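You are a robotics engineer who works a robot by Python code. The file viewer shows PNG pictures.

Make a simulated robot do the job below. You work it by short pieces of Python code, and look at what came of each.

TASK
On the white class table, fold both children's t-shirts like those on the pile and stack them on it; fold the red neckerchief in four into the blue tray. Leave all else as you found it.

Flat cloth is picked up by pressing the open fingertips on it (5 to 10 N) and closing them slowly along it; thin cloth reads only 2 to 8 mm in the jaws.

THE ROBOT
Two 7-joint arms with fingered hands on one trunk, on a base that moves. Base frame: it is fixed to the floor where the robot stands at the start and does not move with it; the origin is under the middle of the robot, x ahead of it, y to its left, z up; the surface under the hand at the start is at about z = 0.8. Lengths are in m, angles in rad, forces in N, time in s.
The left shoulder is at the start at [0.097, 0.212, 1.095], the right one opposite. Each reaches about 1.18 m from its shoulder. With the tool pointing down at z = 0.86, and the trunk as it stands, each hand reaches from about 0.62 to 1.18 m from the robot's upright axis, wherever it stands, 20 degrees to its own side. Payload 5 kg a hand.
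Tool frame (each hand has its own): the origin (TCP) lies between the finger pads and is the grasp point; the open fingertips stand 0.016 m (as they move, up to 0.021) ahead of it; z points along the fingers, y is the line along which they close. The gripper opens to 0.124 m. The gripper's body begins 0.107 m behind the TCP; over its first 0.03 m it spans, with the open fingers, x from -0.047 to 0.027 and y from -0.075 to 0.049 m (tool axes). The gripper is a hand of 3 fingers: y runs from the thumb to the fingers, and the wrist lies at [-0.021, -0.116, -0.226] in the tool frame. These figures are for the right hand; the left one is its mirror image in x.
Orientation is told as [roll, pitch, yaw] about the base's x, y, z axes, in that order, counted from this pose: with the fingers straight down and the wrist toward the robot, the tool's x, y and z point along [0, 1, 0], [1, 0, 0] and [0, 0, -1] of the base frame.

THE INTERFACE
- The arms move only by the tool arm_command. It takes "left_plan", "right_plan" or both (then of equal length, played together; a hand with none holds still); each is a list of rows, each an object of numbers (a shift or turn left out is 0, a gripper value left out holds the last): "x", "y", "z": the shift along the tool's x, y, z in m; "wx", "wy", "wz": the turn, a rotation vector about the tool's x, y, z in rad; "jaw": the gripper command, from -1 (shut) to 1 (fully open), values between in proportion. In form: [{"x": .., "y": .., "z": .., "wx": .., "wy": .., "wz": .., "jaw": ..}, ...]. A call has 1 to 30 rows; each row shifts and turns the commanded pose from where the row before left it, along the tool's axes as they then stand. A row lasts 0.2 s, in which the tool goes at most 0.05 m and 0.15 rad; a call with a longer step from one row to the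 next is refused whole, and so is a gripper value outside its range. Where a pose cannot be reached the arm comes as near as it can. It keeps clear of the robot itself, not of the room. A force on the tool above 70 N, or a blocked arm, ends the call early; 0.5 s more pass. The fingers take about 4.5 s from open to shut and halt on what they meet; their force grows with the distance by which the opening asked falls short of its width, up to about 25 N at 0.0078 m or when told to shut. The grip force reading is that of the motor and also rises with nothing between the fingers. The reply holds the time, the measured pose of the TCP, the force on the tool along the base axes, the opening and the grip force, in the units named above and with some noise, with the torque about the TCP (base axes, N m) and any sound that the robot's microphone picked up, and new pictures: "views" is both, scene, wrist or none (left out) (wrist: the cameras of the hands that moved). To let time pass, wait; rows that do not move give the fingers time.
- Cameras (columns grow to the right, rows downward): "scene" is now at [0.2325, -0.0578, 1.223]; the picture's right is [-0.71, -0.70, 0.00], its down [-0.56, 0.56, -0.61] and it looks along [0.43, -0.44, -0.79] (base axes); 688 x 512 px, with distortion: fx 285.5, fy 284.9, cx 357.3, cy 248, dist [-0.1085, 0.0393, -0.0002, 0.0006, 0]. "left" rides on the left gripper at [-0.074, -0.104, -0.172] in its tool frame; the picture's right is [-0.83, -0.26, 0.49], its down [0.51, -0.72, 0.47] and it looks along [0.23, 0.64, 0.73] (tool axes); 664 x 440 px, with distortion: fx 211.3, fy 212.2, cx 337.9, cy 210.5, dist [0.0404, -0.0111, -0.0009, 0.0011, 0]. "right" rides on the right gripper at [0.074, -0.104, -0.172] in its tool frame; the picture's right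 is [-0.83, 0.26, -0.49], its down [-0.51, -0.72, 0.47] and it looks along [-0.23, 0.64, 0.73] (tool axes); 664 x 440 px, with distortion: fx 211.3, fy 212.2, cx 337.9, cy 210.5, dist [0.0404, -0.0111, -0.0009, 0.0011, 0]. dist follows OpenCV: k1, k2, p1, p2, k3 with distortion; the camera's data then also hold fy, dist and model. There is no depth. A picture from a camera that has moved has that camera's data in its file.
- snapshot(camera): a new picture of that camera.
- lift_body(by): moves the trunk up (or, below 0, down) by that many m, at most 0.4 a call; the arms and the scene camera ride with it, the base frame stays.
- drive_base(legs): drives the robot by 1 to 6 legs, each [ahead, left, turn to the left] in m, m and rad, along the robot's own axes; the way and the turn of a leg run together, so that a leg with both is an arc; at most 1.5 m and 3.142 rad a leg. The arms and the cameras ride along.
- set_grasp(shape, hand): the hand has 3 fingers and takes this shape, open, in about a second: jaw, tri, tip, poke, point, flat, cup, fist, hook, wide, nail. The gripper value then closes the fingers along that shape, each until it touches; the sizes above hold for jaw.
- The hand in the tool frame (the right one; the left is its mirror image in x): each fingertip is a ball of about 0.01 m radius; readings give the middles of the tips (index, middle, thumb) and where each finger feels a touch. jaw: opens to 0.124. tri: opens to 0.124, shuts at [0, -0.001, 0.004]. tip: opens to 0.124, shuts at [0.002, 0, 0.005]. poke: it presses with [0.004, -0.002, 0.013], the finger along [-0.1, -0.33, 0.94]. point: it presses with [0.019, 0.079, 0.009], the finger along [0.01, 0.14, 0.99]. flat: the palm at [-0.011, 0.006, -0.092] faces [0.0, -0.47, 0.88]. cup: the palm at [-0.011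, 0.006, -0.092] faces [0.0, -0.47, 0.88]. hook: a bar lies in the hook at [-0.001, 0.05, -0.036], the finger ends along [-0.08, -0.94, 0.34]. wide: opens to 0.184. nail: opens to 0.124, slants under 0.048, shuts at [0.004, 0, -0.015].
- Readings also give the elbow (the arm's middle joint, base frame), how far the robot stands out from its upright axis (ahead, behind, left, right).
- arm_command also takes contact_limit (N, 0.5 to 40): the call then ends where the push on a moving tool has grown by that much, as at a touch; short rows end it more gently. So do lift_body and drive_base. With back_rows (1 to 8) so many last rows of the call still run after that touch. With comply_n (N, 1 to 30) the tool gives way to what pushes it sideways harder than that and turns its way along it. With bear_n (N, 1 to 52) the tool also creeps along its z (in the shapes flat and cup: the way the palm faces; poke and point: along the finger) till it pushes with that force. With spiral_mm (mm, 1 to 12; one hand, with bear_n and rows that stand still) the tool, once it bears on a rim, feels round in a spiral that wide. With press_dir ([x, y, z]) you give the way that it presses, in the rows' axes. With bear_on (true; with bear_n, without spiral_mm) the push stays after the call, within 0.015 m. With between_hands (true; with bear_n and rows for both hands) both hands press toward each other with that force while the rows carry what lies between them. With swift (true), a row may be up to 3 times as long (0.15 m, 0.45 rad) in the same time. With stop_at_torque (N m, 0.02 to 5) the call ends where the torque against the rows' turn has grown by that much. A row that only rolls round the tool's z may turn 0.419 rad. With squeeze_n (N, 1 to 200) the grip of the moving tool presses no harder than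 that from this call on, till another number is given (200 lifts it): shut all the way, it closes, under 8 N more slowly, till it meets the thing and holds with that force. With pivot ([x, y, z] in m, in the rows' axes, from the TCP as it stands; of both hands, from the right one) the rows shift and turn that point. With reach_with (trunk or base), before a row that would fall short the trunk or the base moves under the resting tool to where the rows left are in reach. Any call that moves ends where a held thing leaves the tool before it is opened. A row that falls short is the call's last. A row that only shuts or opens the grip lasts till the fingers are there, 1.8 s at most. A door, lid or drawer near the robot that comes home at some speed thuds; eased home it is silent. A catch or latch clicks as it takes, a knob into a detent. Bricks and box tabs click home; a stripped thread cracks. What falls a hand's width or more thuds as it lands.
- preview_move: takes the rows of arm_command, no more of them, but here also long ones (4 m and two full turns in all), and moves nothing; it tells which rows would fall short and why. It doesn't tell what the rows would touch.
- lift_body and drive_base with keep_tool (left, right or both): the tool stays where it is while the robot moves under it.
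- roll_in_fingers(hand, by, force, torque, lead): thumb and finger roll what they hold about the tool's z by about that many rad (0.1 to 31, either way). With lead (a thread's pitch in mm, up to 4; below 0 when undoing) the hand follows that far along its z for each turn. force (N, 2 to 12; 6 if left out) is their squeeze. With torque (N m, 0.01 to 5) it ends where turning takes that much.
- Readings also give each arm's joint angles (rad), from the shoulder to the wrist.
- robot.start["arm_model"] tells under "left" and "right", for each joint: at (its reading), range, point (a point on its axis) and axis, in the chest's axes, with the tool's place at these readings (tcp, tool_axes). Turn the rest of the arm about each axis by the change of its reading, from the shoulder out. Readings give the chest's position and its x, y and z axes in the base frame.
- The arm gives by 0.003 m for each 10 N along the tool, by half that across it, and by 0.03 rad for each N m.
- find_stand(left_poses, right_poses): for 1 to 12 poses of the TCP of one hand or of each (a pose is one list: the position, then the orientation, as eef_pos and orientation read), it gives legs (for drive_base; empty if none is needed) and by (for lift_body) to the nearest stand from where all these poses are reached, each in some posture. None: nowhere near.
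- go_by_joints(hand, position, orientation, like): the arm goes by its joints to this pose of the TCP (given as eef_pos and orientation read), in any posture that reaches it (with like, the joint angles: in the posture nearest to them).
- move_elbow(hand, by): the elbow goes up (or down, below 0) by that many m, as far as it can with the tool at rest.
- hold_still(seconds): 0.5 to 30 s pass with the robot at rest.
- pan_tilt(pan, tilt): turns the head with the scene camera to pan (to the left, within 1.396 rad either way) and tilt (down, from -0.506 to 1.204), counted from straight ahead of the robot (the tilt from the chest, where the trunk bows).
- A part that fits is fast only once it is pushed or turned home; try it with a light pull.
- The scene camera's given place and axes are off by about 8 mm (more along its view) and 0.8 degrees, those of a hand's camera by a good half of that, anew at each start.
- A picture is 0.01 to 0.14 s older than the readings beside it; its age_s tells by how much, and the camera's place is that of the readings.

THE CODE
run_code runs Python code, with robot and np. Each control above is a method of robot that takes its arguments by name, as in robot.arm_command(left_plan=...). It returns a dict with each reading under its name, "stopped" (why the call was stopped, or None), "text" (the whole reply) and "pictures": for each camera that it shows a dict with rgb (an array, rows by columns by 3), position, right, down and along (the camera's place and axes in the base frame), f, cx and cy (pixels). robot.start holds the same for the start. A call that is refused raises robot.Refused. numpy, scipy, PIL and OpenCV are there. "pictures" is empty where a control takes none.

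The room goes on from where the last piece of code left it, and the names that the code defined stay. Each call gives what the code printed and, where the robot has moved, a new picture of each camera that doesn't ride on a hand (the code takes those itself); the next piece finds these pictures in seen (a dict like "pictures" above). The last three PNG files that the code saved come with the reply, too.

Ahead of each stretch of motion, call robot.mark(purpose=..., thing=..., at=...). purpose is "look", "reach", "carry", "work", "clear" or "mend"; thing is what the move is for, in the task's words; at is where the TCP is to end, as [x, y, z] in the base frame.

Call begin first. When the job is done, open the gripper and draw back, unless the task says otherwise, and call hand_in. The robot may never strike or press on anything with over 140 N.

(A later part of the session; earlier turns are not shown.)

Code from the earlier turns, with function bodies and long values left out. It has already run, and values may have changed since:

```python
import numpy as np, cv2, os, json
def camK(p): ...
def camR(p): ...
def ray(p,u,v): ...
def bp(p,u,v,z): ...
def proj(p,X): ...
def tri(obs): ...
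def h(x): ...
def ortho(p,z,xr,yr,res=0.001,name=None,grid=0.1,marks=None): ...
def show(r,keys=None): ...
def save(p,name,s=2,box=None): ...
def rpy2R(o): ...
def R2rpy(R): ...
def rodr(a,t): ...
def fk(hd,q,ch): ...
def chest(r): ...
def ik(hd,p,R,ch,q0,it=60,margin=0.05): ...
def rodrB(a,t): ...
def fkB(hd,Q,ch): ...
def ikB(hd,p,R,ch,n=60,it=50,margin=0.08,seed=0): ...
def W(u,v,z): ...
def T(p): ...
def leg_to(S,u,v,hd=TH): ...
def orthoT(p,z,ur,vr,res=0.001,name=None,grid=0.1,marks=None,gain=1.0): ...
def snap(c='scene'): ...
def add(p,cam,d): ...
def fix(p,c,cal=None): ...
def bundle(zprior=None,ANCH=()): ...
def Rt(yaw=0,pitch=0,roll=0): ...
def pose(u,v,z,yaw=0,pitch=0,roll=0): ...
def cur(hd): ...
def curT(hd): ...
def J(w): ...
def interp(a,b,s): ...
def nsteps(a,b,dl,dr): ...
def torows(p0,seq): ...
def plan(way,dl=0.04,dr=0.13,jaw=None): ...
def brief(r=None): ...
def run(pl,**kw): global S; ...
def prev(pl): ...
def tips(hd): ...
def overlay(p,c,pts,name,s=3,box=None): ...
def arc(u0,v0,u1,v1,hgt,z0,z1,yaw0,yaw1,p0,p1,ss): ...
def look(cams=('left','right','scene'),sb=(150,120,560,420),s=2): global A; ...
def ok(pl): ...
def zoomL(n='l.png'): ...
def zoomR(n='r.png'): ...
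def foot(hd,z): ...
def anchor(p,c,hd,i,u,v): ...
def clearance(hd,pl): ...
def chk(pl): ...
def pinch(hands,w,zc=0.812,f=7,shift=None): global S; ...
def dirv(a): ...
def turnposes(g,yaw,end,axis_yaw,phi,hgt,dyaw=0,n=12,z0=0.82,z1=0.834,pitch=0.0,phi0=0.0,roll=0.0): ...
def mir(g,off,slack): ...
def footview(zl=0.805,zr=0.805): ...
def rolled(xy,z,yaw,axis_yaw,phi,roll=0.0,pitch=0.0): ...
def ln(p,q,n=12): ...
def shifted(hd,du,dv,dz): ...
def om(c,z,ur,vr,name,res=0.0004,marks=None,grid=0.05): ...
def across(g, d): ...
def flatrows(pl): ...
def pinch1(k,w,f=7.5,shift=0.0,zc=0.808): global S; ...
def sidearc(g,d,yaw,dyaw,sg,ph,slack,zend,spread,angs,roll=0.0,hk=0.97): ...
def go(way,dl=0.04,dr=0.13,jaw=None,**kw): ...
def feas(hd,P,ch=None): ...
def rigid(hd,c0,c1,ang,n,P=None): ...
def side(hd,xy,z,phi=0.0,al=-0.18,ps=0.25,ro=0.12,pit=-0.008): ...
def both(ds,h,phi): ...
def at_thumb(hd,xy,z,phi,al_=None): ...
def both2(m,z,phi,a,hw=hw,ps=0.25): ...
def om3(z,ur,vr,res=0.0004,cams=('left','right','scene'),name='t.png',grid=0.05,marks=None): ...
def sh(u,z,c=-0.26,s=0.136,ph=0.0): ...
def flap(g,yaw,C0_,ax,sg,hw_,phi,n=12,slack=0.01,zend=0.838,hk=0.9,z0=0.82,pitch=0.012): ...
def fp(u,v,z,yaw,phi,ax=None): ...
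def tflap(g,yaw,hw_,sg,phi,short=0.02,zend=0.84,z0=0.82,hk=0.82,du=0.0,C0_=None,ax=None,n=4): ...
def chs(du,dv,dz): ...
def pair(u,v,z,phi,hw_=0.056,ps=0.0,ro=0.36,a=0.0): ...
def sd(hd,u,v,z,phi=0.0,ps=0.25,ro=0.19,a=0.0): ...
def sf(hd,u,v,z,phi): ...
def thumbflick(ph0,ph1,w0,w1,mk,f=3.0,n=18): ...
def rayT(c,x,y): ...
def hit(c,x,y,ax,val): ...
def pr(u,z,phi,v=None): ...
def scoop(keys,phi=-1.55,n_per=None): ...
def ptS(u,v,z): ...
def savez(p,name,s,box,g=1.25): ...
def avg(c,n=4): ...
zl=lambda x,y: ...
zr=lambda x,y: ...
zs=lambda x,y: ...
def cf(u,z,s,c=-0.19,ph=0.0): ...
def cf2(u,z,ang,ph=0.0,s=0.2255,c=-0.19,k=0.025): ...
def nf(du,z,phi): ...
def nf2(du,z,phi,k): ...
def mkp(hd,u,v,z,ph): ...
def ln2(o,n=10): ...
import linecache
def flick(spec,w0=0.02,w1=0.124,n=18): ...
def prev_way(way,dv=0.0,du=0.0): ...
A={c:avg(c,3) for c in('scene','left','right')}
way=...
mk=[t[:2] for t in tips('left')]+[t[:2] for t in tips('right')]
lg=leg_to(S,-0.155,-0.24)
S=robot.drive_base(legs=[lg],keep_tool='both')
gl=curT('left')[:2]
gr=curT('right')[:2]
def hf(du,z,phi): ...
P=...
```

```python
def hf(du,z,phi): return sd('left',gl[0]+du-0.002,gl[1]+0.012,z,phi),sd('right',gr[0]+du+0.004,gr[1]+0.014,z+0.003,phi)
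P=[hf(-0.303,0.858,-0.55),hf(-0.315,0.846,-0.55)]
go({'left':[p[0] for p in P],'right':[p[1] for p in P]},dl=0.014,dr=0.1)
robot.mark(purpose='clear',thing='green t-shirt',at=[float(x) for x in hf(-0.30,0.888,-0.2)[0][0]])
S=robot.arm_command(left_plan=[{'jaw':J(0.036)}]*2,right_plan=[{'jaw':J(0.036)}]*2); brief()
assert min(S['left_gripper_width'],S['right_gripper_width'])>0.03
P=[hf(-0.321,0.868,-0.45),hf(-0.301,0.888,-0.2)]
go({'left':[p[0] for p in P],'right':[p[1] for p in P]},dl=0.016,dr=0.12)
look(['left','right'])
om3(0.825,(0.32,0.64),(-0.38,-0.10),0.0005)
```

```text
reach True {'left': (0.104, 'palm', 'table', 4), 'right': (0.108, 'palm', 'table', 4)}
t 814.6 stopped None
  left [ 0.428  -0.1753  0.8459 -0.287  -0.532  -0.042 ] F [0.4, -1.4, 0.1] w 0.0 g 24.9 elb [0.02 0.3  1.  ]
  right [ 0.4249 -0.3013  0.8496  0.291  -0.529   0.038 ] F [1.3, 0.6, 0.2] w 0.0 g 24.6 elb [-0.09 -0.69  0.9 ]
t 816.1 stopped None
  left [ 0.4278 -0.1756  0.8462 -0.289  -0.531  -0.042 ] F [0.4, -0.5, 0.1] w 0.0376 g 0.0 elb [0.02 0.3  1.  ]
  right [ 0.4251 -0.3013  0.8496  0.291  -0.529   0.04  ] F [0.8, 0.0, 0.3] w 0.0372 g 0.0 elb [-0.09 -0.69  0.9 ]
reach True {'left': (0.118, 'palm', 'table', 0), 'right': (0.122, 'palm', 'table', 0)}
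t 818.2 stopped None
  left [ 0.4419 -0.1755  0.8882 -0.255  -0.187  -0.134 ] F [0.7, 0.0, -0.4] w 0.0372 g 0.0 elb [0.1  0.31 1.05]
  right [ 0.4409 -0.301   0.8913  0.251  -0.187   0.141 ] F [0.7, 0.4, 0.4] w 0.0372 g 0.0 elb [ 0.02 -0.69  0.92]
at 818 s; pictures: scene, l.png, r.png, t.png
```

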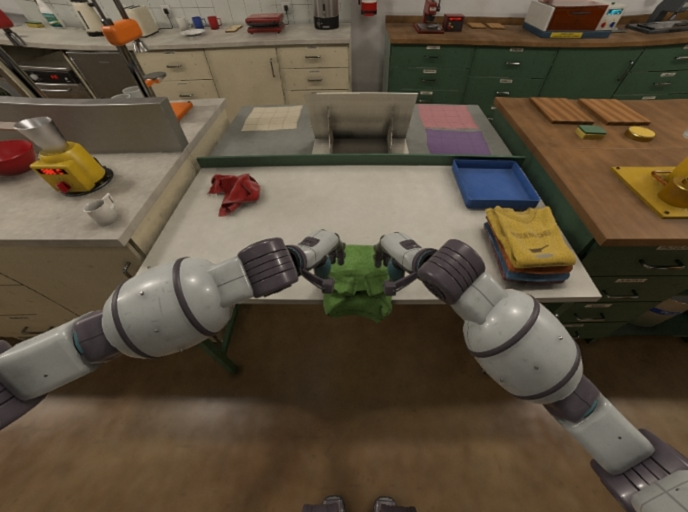

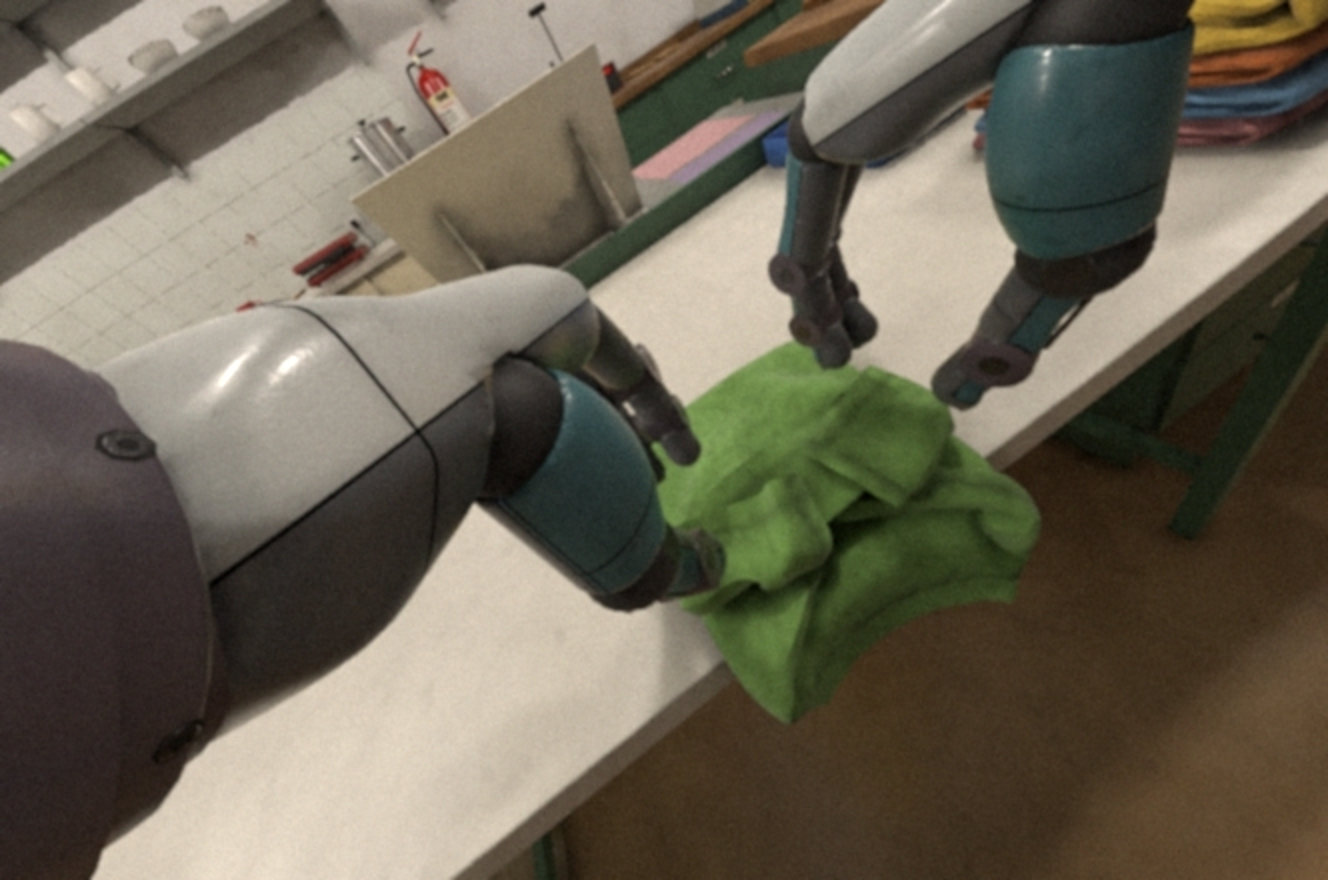

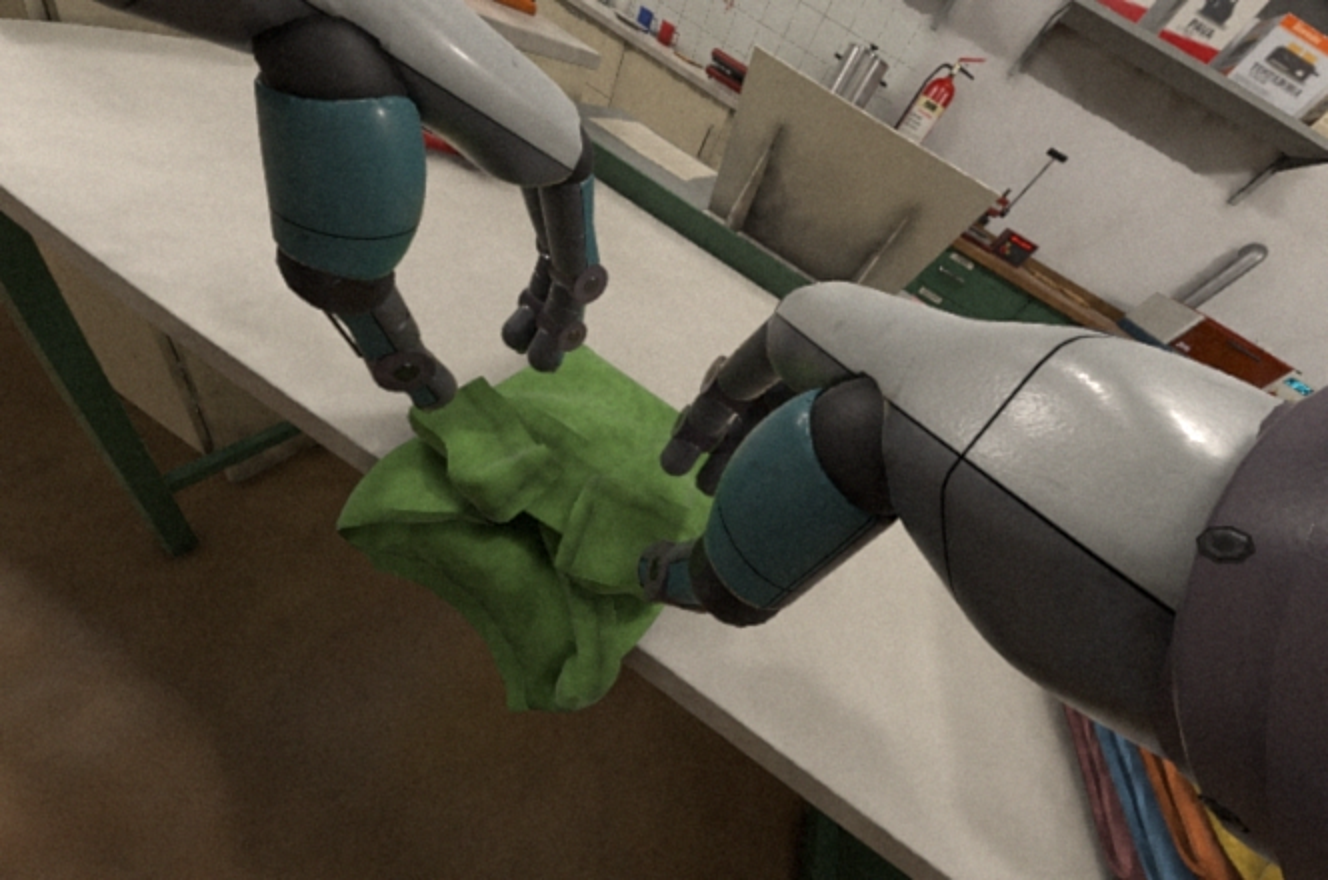

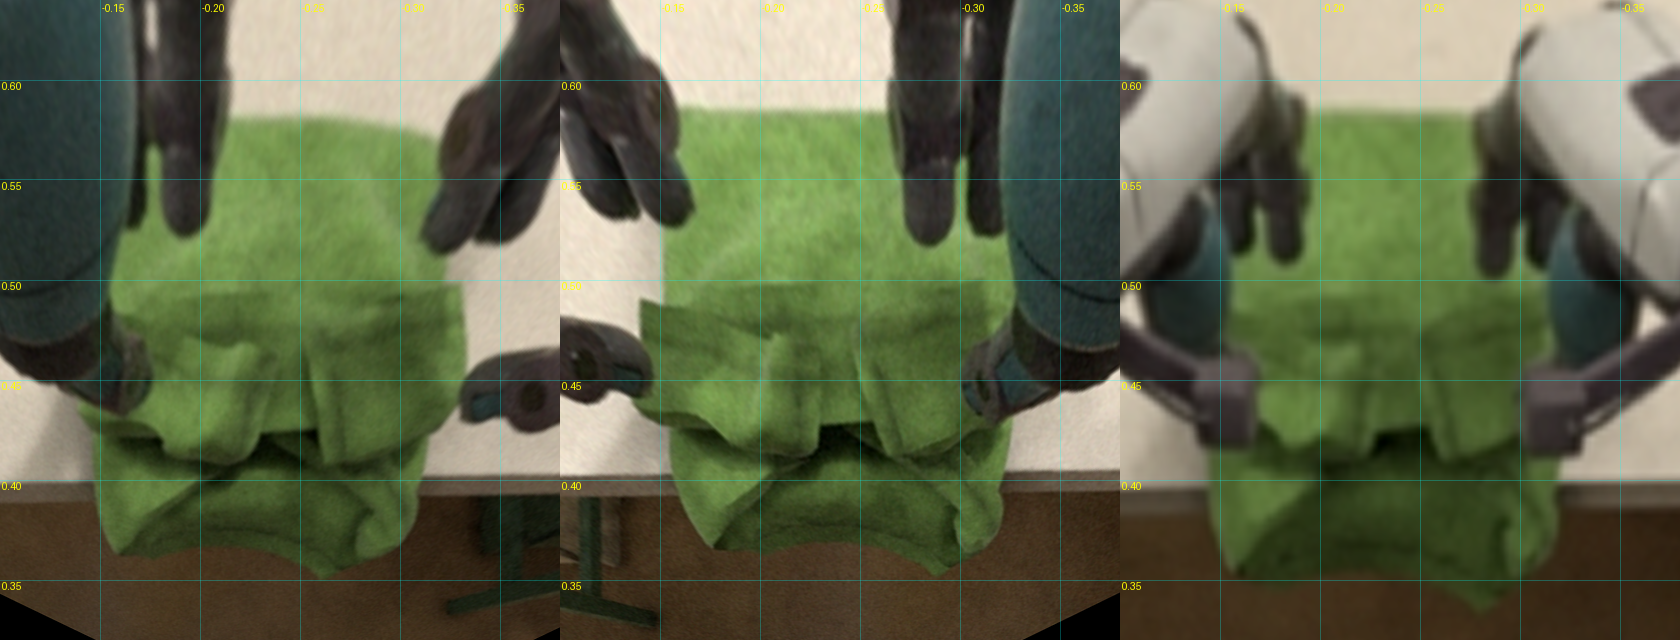

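```python
robot.mark(purpose='work',thing='green t-shirt',at=[float(x) for x in W(0.473,-0.181,0.835)])
way={'left':[sf('left',0.50,-0.177,0.888,0.08),sf('left',0.525,-0.181,0.865,0.17),sf('left',0.525,-0.181,0.846,0.17)],
     'right':[sf('right',0.50,-0.296,0.89,0.08),sf('right',0.525,-0.291,0.868,0.17),sf('right',0.525,-0.291,0.849,0.17)]}
go(way,dl=[0.025,0.02,0.01],jaw={'left':J(0.02),'right':J(0.02)})
run(plan({'left':[shifted('left',0,0,-0.03)],'right':[shifted('right',0,0,-0.03)]},dl=0.004),contact_limit=2.5)
print(tips('left'),tips('right'))
look(['left','right'])
```

```text
reach True {'left': (0.12, 'palm', 'table', 6), 'right': (0.123, 'palm', 'table', 6)}
t 820.1 stopped None
  left [ 0.5253 -0.1808  0.8459 -0.126   0.164  -0.293 ] F [0.6, -0.1, 0.1] w 0.0201 g 0.0 elb [0.17 0.25 1.05]
  right [ 0.5253 -0.2912  0.8486  0.123   0.167   0.291 ] F [0.7, 0.4, 0.6] w 0.0209 g 0.1 elb [ 0.11 -0.63  0.93]
t 822.0 stopped stopped in row 7 (right hand): the force on the tool changed by as much as was asked; the commanded pose now lies on the row's line, as far along as the tool got
  left [ 0.525  -0.181   0.8305 -0.126   0.162  -0.291 ] F [0.2, -0.2, 1.4] w 0.0205 g 0.0 elb [0.17 0.25 1.04]
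  right [ 0.5244 -0.2911  0.8326  0.123   0.166   0.291 ] F [1.0, 0.2, 2.9] w 0.0205 g 0.0 elb [ 0.11 -0.62  0.93]
[[ 0.542  -0.1924  0.8248]
 [ 0.5438 -0.1686  0.8189]
 [ 0.5043 -0.1798  0.8303]] [[ 0.5411 -0.2801  0.8267]
 [ 0.5434 -0.3015  0.8202]
 [ 0.5044 -0.2928  0.8337]]
at 823 s; pictures: scene, l.png, r.png
```

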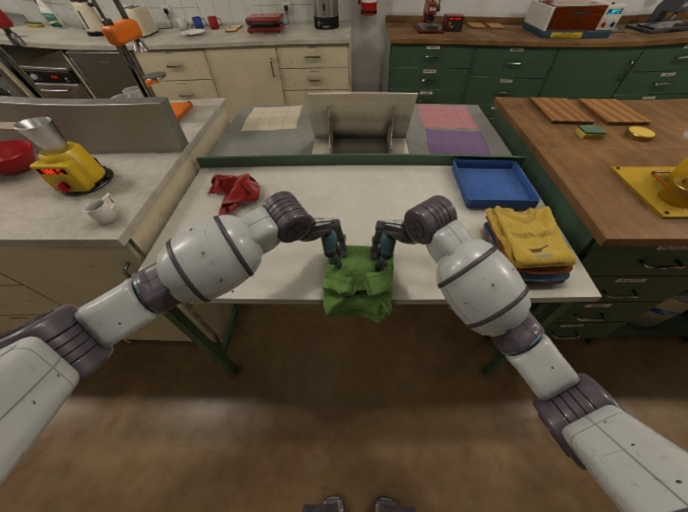

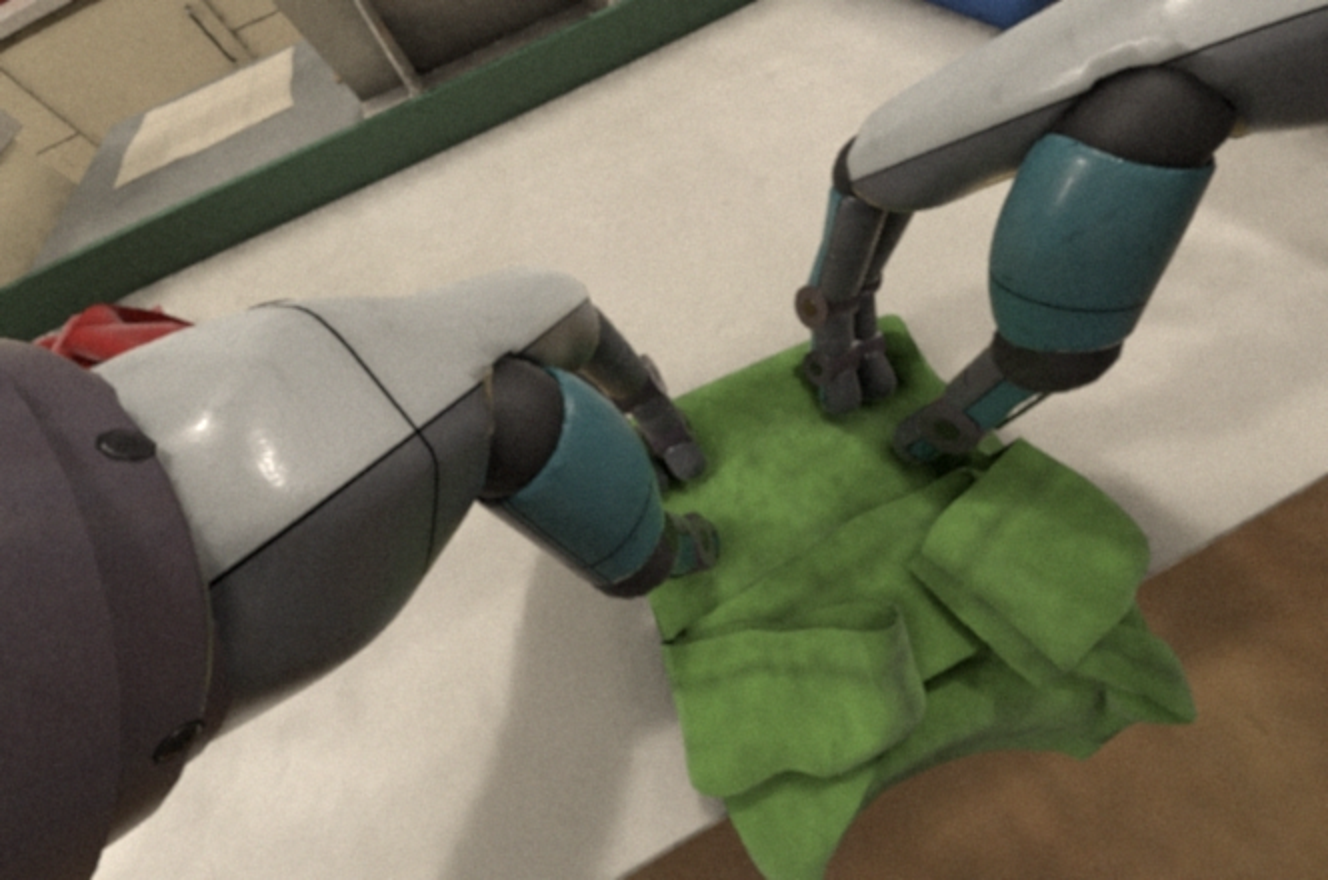

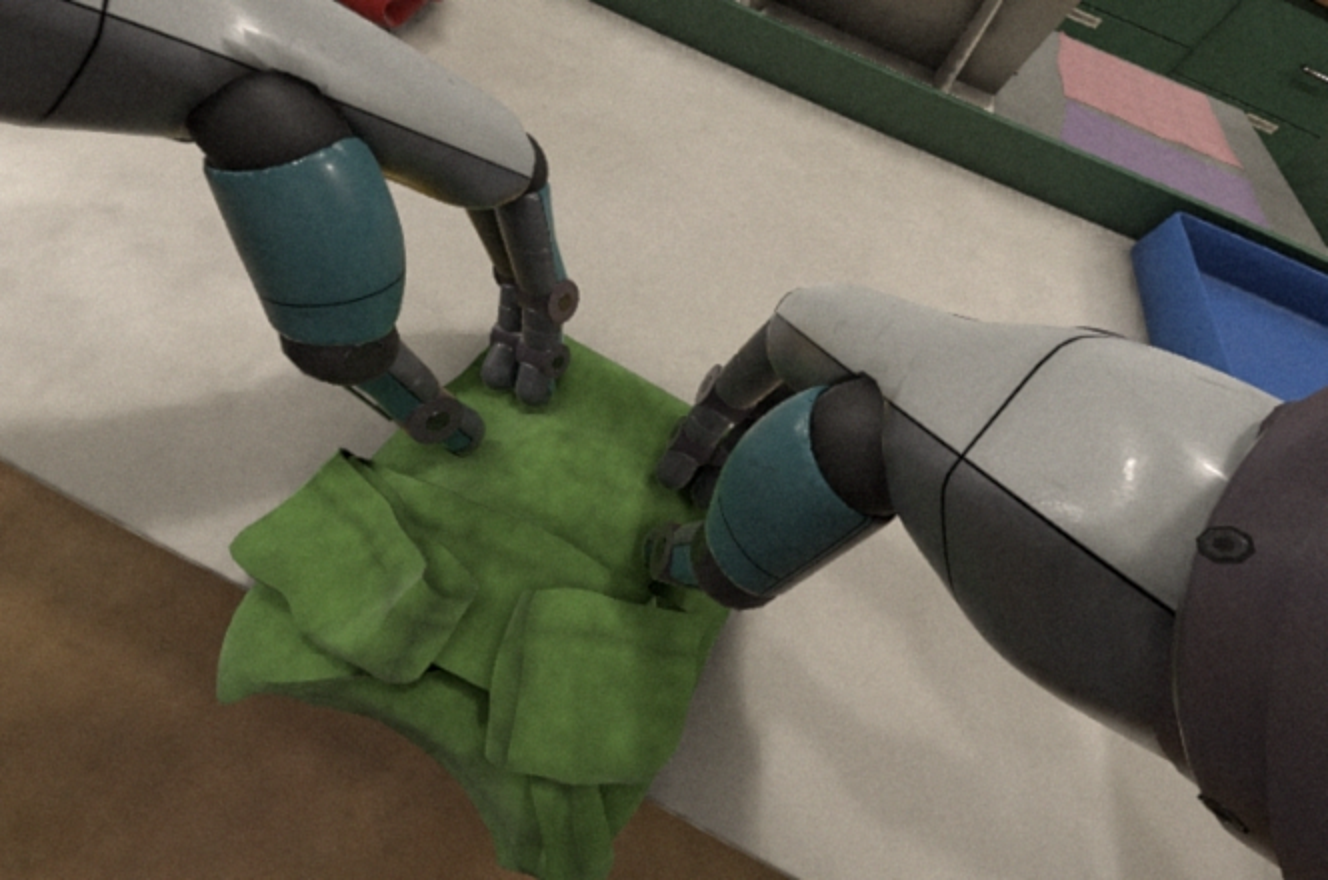

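```python
pl=thumbflick(0.17,0.09,0.02,0.124,sf)
S=robot.arm_command(**pl,bear_n=3); brief(); print(tips('left'),tips('right'))
look(['left','right'])
```

```text
t 830.8 stopped None
  left [ 0.473  -0.1749  0.8331 -0.119   0.089  -0.279 ] F [0.9, -0.5, 2.1] w 0.1182 g 0.1 elb [0.13 0.28 1.03]
  right [ 0.4722 -0.298   0.8355  0.12    0.091   0.278 ] F [-0.1, 0.7, 3.2] w 0.1239 g 0.0 elb [ 0.06 -0.65  0.91]
[[ 0.5429 -0.1931  0.8253]
 [ 0.5511 -0.1693  0.8183]
 [ 0.4003 -0.1669  0.8378]] [[ 0.542  -0.2804  0.827 ]
 [ 0.548  -0.3036  0.8206]
 [ 0.4009 -0.3066  0.8394]]
at 832 s; pictures: scene, l.png, r.png
```

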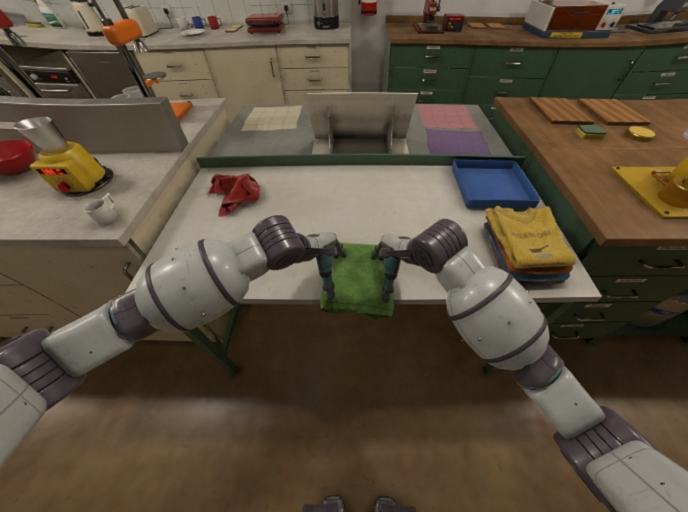

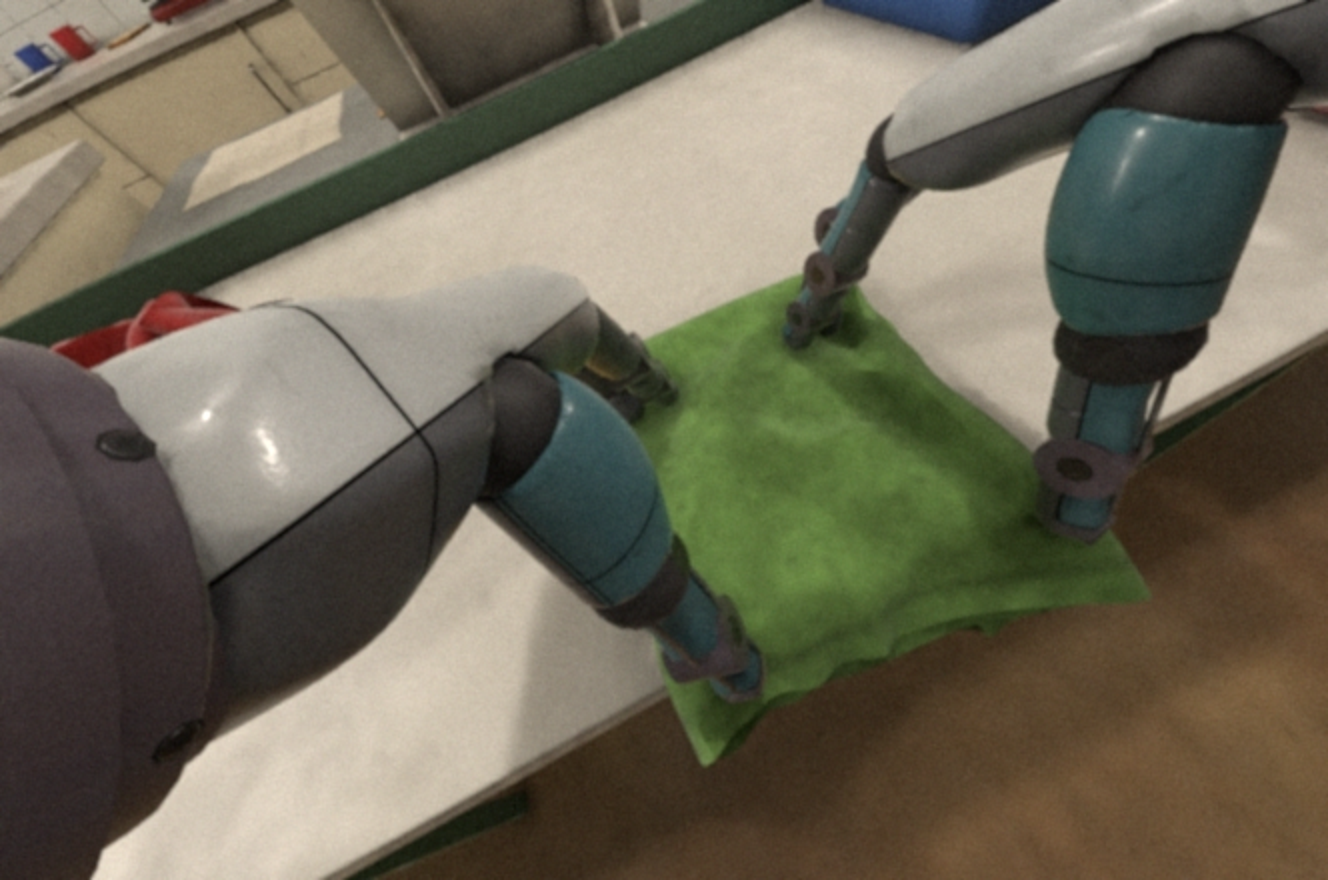

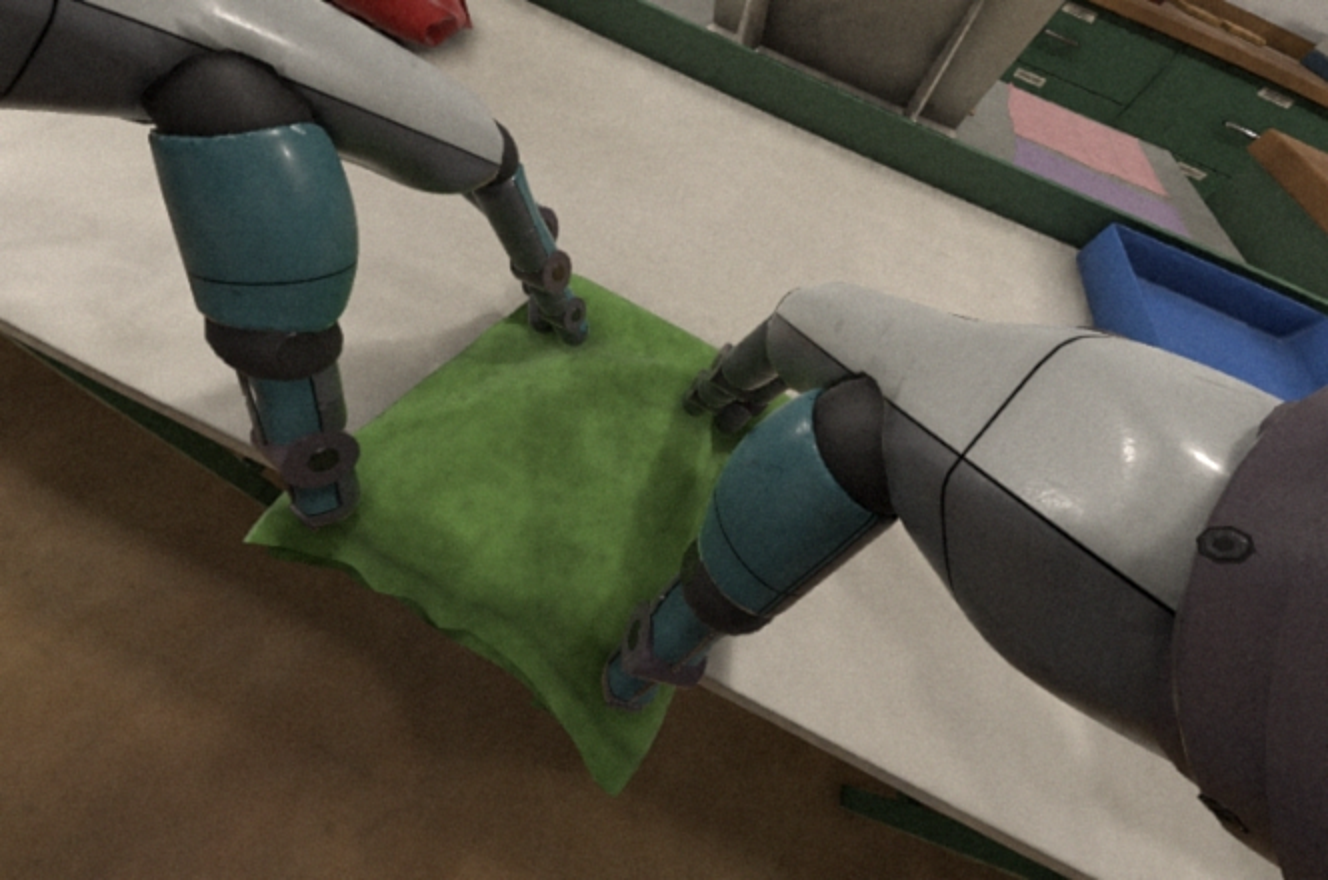

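```python
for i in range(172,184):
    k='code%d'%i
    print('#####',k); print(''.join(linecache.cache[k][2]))
om3(0.825,(0.32,0.64),(-0.38,-0.10),0.0005)
```

```text
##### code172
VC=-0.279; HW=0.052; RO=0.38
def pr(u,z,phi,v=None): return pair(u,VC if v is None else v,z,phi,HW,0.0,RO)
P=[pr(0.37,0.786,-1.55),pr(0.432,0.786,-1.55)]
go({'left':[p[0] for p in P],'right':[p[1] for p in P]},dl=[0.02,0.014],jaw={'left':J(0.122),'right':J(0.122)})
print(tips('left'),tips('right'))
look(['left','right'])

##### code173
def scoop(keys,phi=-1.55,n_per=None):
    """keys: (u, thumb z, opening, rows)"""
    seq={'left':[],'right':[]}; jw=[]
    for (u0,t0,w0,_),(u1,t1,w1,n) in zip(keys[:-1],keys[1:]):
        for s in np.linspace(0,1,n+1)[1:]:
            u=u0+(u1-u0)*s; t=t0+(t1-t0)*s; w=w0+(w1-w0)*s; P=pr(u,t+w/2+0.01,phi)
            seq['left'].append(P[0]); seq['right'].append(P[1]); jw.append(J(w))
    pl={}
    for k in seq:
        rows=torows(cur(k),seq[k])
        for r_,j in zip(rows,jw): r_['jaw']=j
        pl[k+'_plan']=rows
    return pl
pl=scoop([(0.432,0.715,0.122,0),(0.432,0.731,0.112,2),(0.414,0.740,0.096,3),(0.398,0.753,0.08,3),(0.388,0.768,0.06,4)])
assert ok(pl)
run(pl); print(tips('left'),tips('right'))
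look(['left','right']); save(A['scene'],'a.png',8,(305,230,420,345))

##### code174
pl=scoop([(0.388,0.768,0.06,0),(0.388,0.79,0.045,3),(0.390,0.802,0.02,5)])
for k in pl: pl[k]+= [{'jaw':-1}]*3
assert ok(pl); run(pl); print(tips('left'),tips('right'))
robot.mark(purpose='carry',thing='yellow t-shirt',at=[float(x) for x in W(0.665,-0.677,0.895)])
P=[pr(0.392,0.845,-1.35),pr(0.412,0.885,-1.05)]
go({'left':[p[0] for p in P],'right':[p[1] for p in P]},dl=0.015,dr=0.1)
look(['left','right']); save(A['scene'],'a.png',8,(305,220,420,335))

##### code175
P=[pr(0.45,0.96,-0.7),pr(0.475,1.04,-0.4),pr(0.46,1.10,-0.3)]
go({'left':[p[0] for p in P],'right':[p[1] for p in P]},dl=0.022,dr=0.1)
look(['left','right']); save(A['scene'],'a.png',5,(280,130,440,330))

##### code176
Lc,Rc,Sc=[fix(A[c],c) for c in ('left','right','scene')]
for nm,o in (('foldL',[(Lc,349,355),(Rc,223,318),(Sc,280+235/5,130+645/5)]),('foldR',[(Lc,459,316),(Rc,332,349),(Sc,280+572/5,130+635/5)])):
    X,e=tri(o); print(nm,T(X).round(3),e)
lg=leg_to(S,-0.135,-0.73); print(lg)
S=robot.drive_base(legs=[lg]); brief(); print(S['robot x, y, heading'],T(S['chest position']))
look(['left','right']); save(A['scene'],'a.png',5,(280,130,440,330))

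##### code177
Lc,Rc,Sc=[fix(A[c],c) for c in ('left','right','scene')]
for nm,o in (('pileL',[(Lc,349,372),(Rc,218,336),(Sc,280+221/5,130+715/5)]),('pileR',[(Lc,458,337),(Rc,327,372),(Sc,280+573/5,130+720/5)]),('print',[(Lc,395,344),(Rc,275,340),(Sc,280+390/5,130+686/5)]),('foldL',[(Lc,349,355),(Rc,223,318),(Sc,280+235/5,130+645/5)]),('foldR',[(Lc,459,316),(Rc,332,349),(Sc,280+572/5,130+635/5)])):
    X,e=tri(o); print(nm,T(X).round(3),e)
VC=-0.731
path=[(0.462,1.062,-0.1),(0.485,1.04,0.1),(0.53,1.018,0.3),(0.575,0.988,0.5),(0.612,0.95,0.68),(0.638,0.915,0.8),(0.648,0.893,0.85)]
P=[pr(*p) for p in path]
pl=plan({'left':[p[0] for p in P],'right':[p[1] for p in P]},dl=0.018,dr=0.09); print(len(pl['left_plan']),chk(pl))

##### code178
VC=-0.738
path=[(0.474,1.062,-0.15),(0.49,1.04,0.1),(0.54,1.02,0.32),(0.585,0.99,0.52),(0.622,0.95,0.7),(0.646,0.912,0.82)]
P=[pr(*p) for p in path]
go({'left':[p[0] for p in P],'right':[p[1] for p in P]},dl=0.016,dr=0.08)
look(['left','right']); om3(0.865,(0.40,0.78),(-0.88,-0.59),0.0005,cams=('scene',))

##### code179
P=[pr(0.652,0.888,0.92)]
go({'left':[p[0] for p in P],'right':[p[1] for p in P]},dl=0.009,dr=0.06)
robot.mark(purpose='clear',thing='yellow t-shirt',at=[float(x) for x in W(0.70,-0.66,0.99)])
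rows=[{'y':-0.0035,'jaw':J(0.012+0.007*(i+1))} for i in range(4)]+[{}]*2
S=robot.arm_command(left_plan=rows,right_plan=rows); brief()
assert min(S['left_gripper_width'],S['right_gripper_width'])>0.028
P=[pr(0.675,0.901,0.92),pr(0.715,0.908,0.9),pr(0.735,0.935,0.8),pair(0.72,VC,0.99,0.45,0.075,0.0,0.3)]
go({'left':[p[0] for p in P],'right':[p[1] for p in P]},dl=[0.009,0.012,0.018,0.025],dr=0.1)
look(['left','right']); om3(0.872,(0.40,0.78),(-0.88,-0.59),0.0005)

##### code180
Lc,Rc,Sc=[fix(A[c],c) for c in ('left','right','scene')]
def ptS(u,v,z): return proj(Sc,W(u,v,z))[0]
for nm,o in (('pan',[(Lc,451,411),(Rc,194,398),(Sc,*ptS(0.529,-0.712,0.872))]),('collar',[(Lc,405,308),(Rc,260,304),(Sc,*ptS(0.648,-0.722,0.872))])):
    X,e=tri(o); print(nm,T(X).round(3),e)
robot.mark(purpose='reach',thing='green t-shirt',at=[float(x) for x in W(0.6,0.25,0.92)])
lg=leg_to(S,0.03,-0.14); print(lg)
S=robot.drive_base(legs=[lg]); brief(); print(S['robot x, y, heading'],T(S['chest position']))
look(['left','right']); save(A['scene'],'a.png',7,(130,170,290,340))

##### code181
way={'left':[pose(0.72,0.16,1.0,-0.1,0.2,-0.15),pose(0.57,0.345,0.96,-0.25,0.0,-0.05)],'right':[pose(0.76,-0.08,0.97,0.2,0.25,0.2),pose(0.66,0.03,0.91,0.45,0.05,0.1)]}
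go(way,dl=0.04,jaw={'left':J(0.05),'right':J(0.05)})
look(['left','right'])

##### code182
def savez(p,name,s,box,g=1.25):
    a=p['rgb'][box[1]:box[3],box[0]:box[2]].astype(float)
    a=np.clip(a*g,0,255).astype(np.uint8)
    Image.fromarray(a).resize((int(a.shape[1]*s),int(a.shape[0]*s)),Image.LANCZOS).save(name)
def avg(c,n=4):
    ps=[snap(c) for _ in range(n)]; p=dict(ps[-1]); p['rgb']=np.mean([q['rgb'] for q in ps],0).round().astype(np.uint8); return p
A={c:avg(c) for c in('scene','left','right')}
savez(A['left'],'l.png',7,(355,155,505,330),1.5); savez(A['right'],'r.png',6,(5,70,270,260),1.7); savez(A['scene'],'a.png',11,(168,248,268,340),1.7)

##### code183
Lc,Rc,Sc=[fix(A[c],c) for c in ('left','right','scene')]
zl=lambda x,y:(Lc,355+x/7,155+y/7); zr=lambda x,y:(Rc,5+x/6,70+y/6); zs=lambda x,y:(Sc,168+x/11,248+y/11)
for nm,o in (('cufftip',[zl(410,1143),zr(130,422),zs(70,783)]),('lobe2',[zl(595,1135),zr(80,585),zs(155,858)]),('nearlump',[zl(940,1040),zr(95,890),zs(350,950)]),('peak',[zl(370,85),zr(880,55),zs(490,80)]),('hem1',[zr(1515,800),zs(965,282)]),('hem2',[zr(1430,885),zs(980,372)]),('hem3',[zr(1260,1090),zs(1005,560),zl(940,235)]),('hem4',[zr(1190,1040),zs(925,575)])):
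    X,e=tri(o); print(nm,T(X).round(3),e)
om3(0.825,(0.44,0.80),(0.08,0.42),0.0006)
at 832 s; pictures: t.png
```

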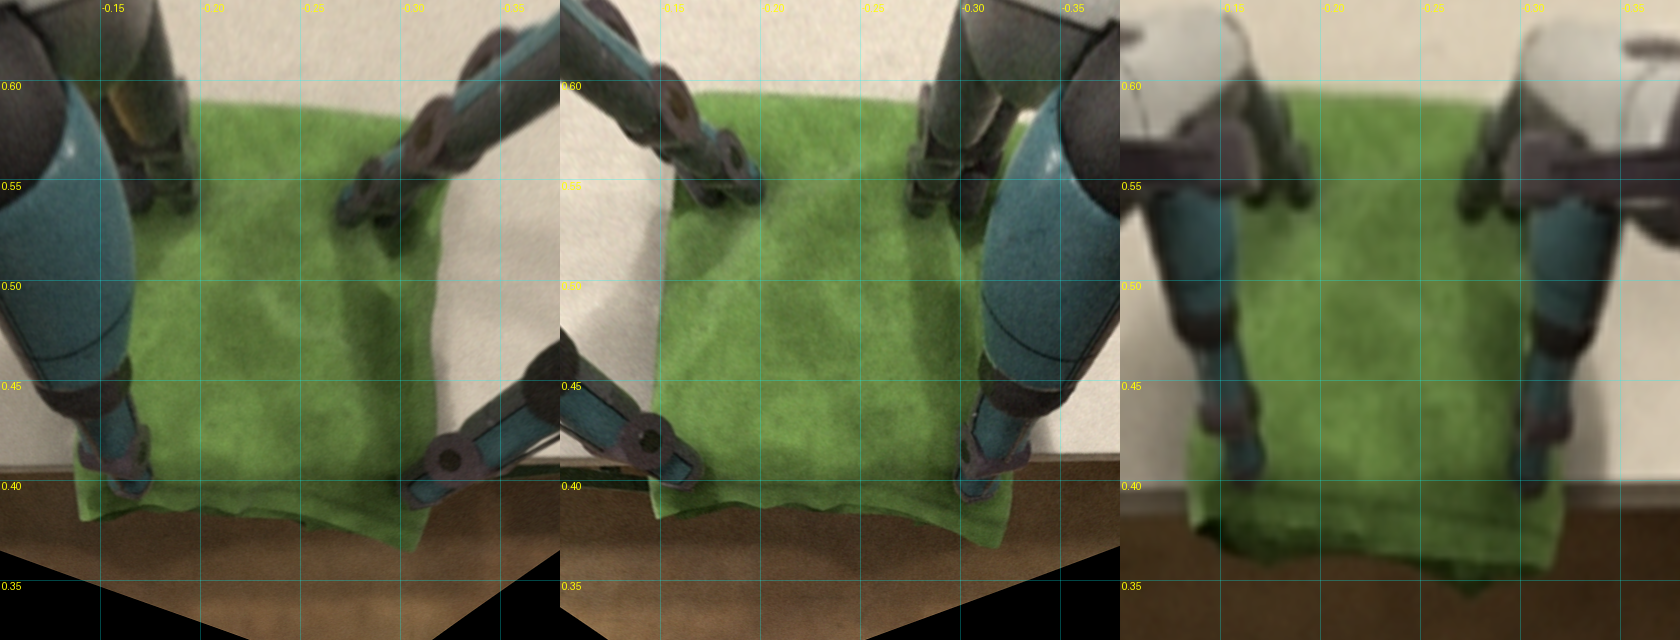

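```python
pl=flatrows(plan({k:rigid(k,(0.47,-0.236),(0.463,-0.236),0.045,3) for k in('left','right')},dl=0.02))
S=robot.arm_command(**pl,bear_n=3); brief()
VC=-0.235
robot.mark(purpose='reach',thing='green t-shirt',at=[float(x) for x in W(0.39,VC+0.052,0.80)])
P=[pair(0.41,VC,0.882,-0.35,0.058,0.08,0.3),pair(0.34,VC,0.845,-1.0,0.056,0.0,0.36),pair(0.315,VC,0.79,-1.55,0.056,0.0,0.36)]
go({'left':[shifted('left',0,0,0.035)]+[p[0] for p in P],'right':[shifted('right',0,0,0.035)]+[p[1] for p in P]},dl=[0.018,0.035,0.03,0.03],dr=0.14,jaw={'left':J(0.115),'right':J(0.115)})
look(['left','right']); savez(A['scene'],'a.png',8,(305,230,420,345),1.5)
```

```text
t 833.7 stopped None
  left [ 0.463  -0.1745  0.8339 -0.081   0.094  -0.281 ] F [0.7, -1.0, 1.9] w 0.1174 g 0.0 elb [0.12 0.28 1.03]
  right [ 0.4686 -0.2983  0.8363  0.165   0.089   0.272 ] F [1.3, 0.3, 2.6] w 0.1239 g 0.1 elb [ 0.06 -0.66  0.92]
reach True {'left': (0.126, 'palm', 'table', 0), 'right': (0.128, 'palm', 'table', 0)}
t 839.0 stopped None
  left [ 0.3153 -0.1802  0.7893  0.167  -1.55   -0.524 ] F [0.3, -0.8, 0.0] w 0.1148 g 0.1 elb [-0.1   0.22  0.91]
  right [ 0.3154 -0.2913  0.7925 -0.149  -1.541   0.506 ] F [0.3, 0.3, 0.7] w 0.1151 g 0.0 elb [-0.27 -0.5   0.88]
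at 839 s; pictures: scene, l.png, r.png, a.png
```

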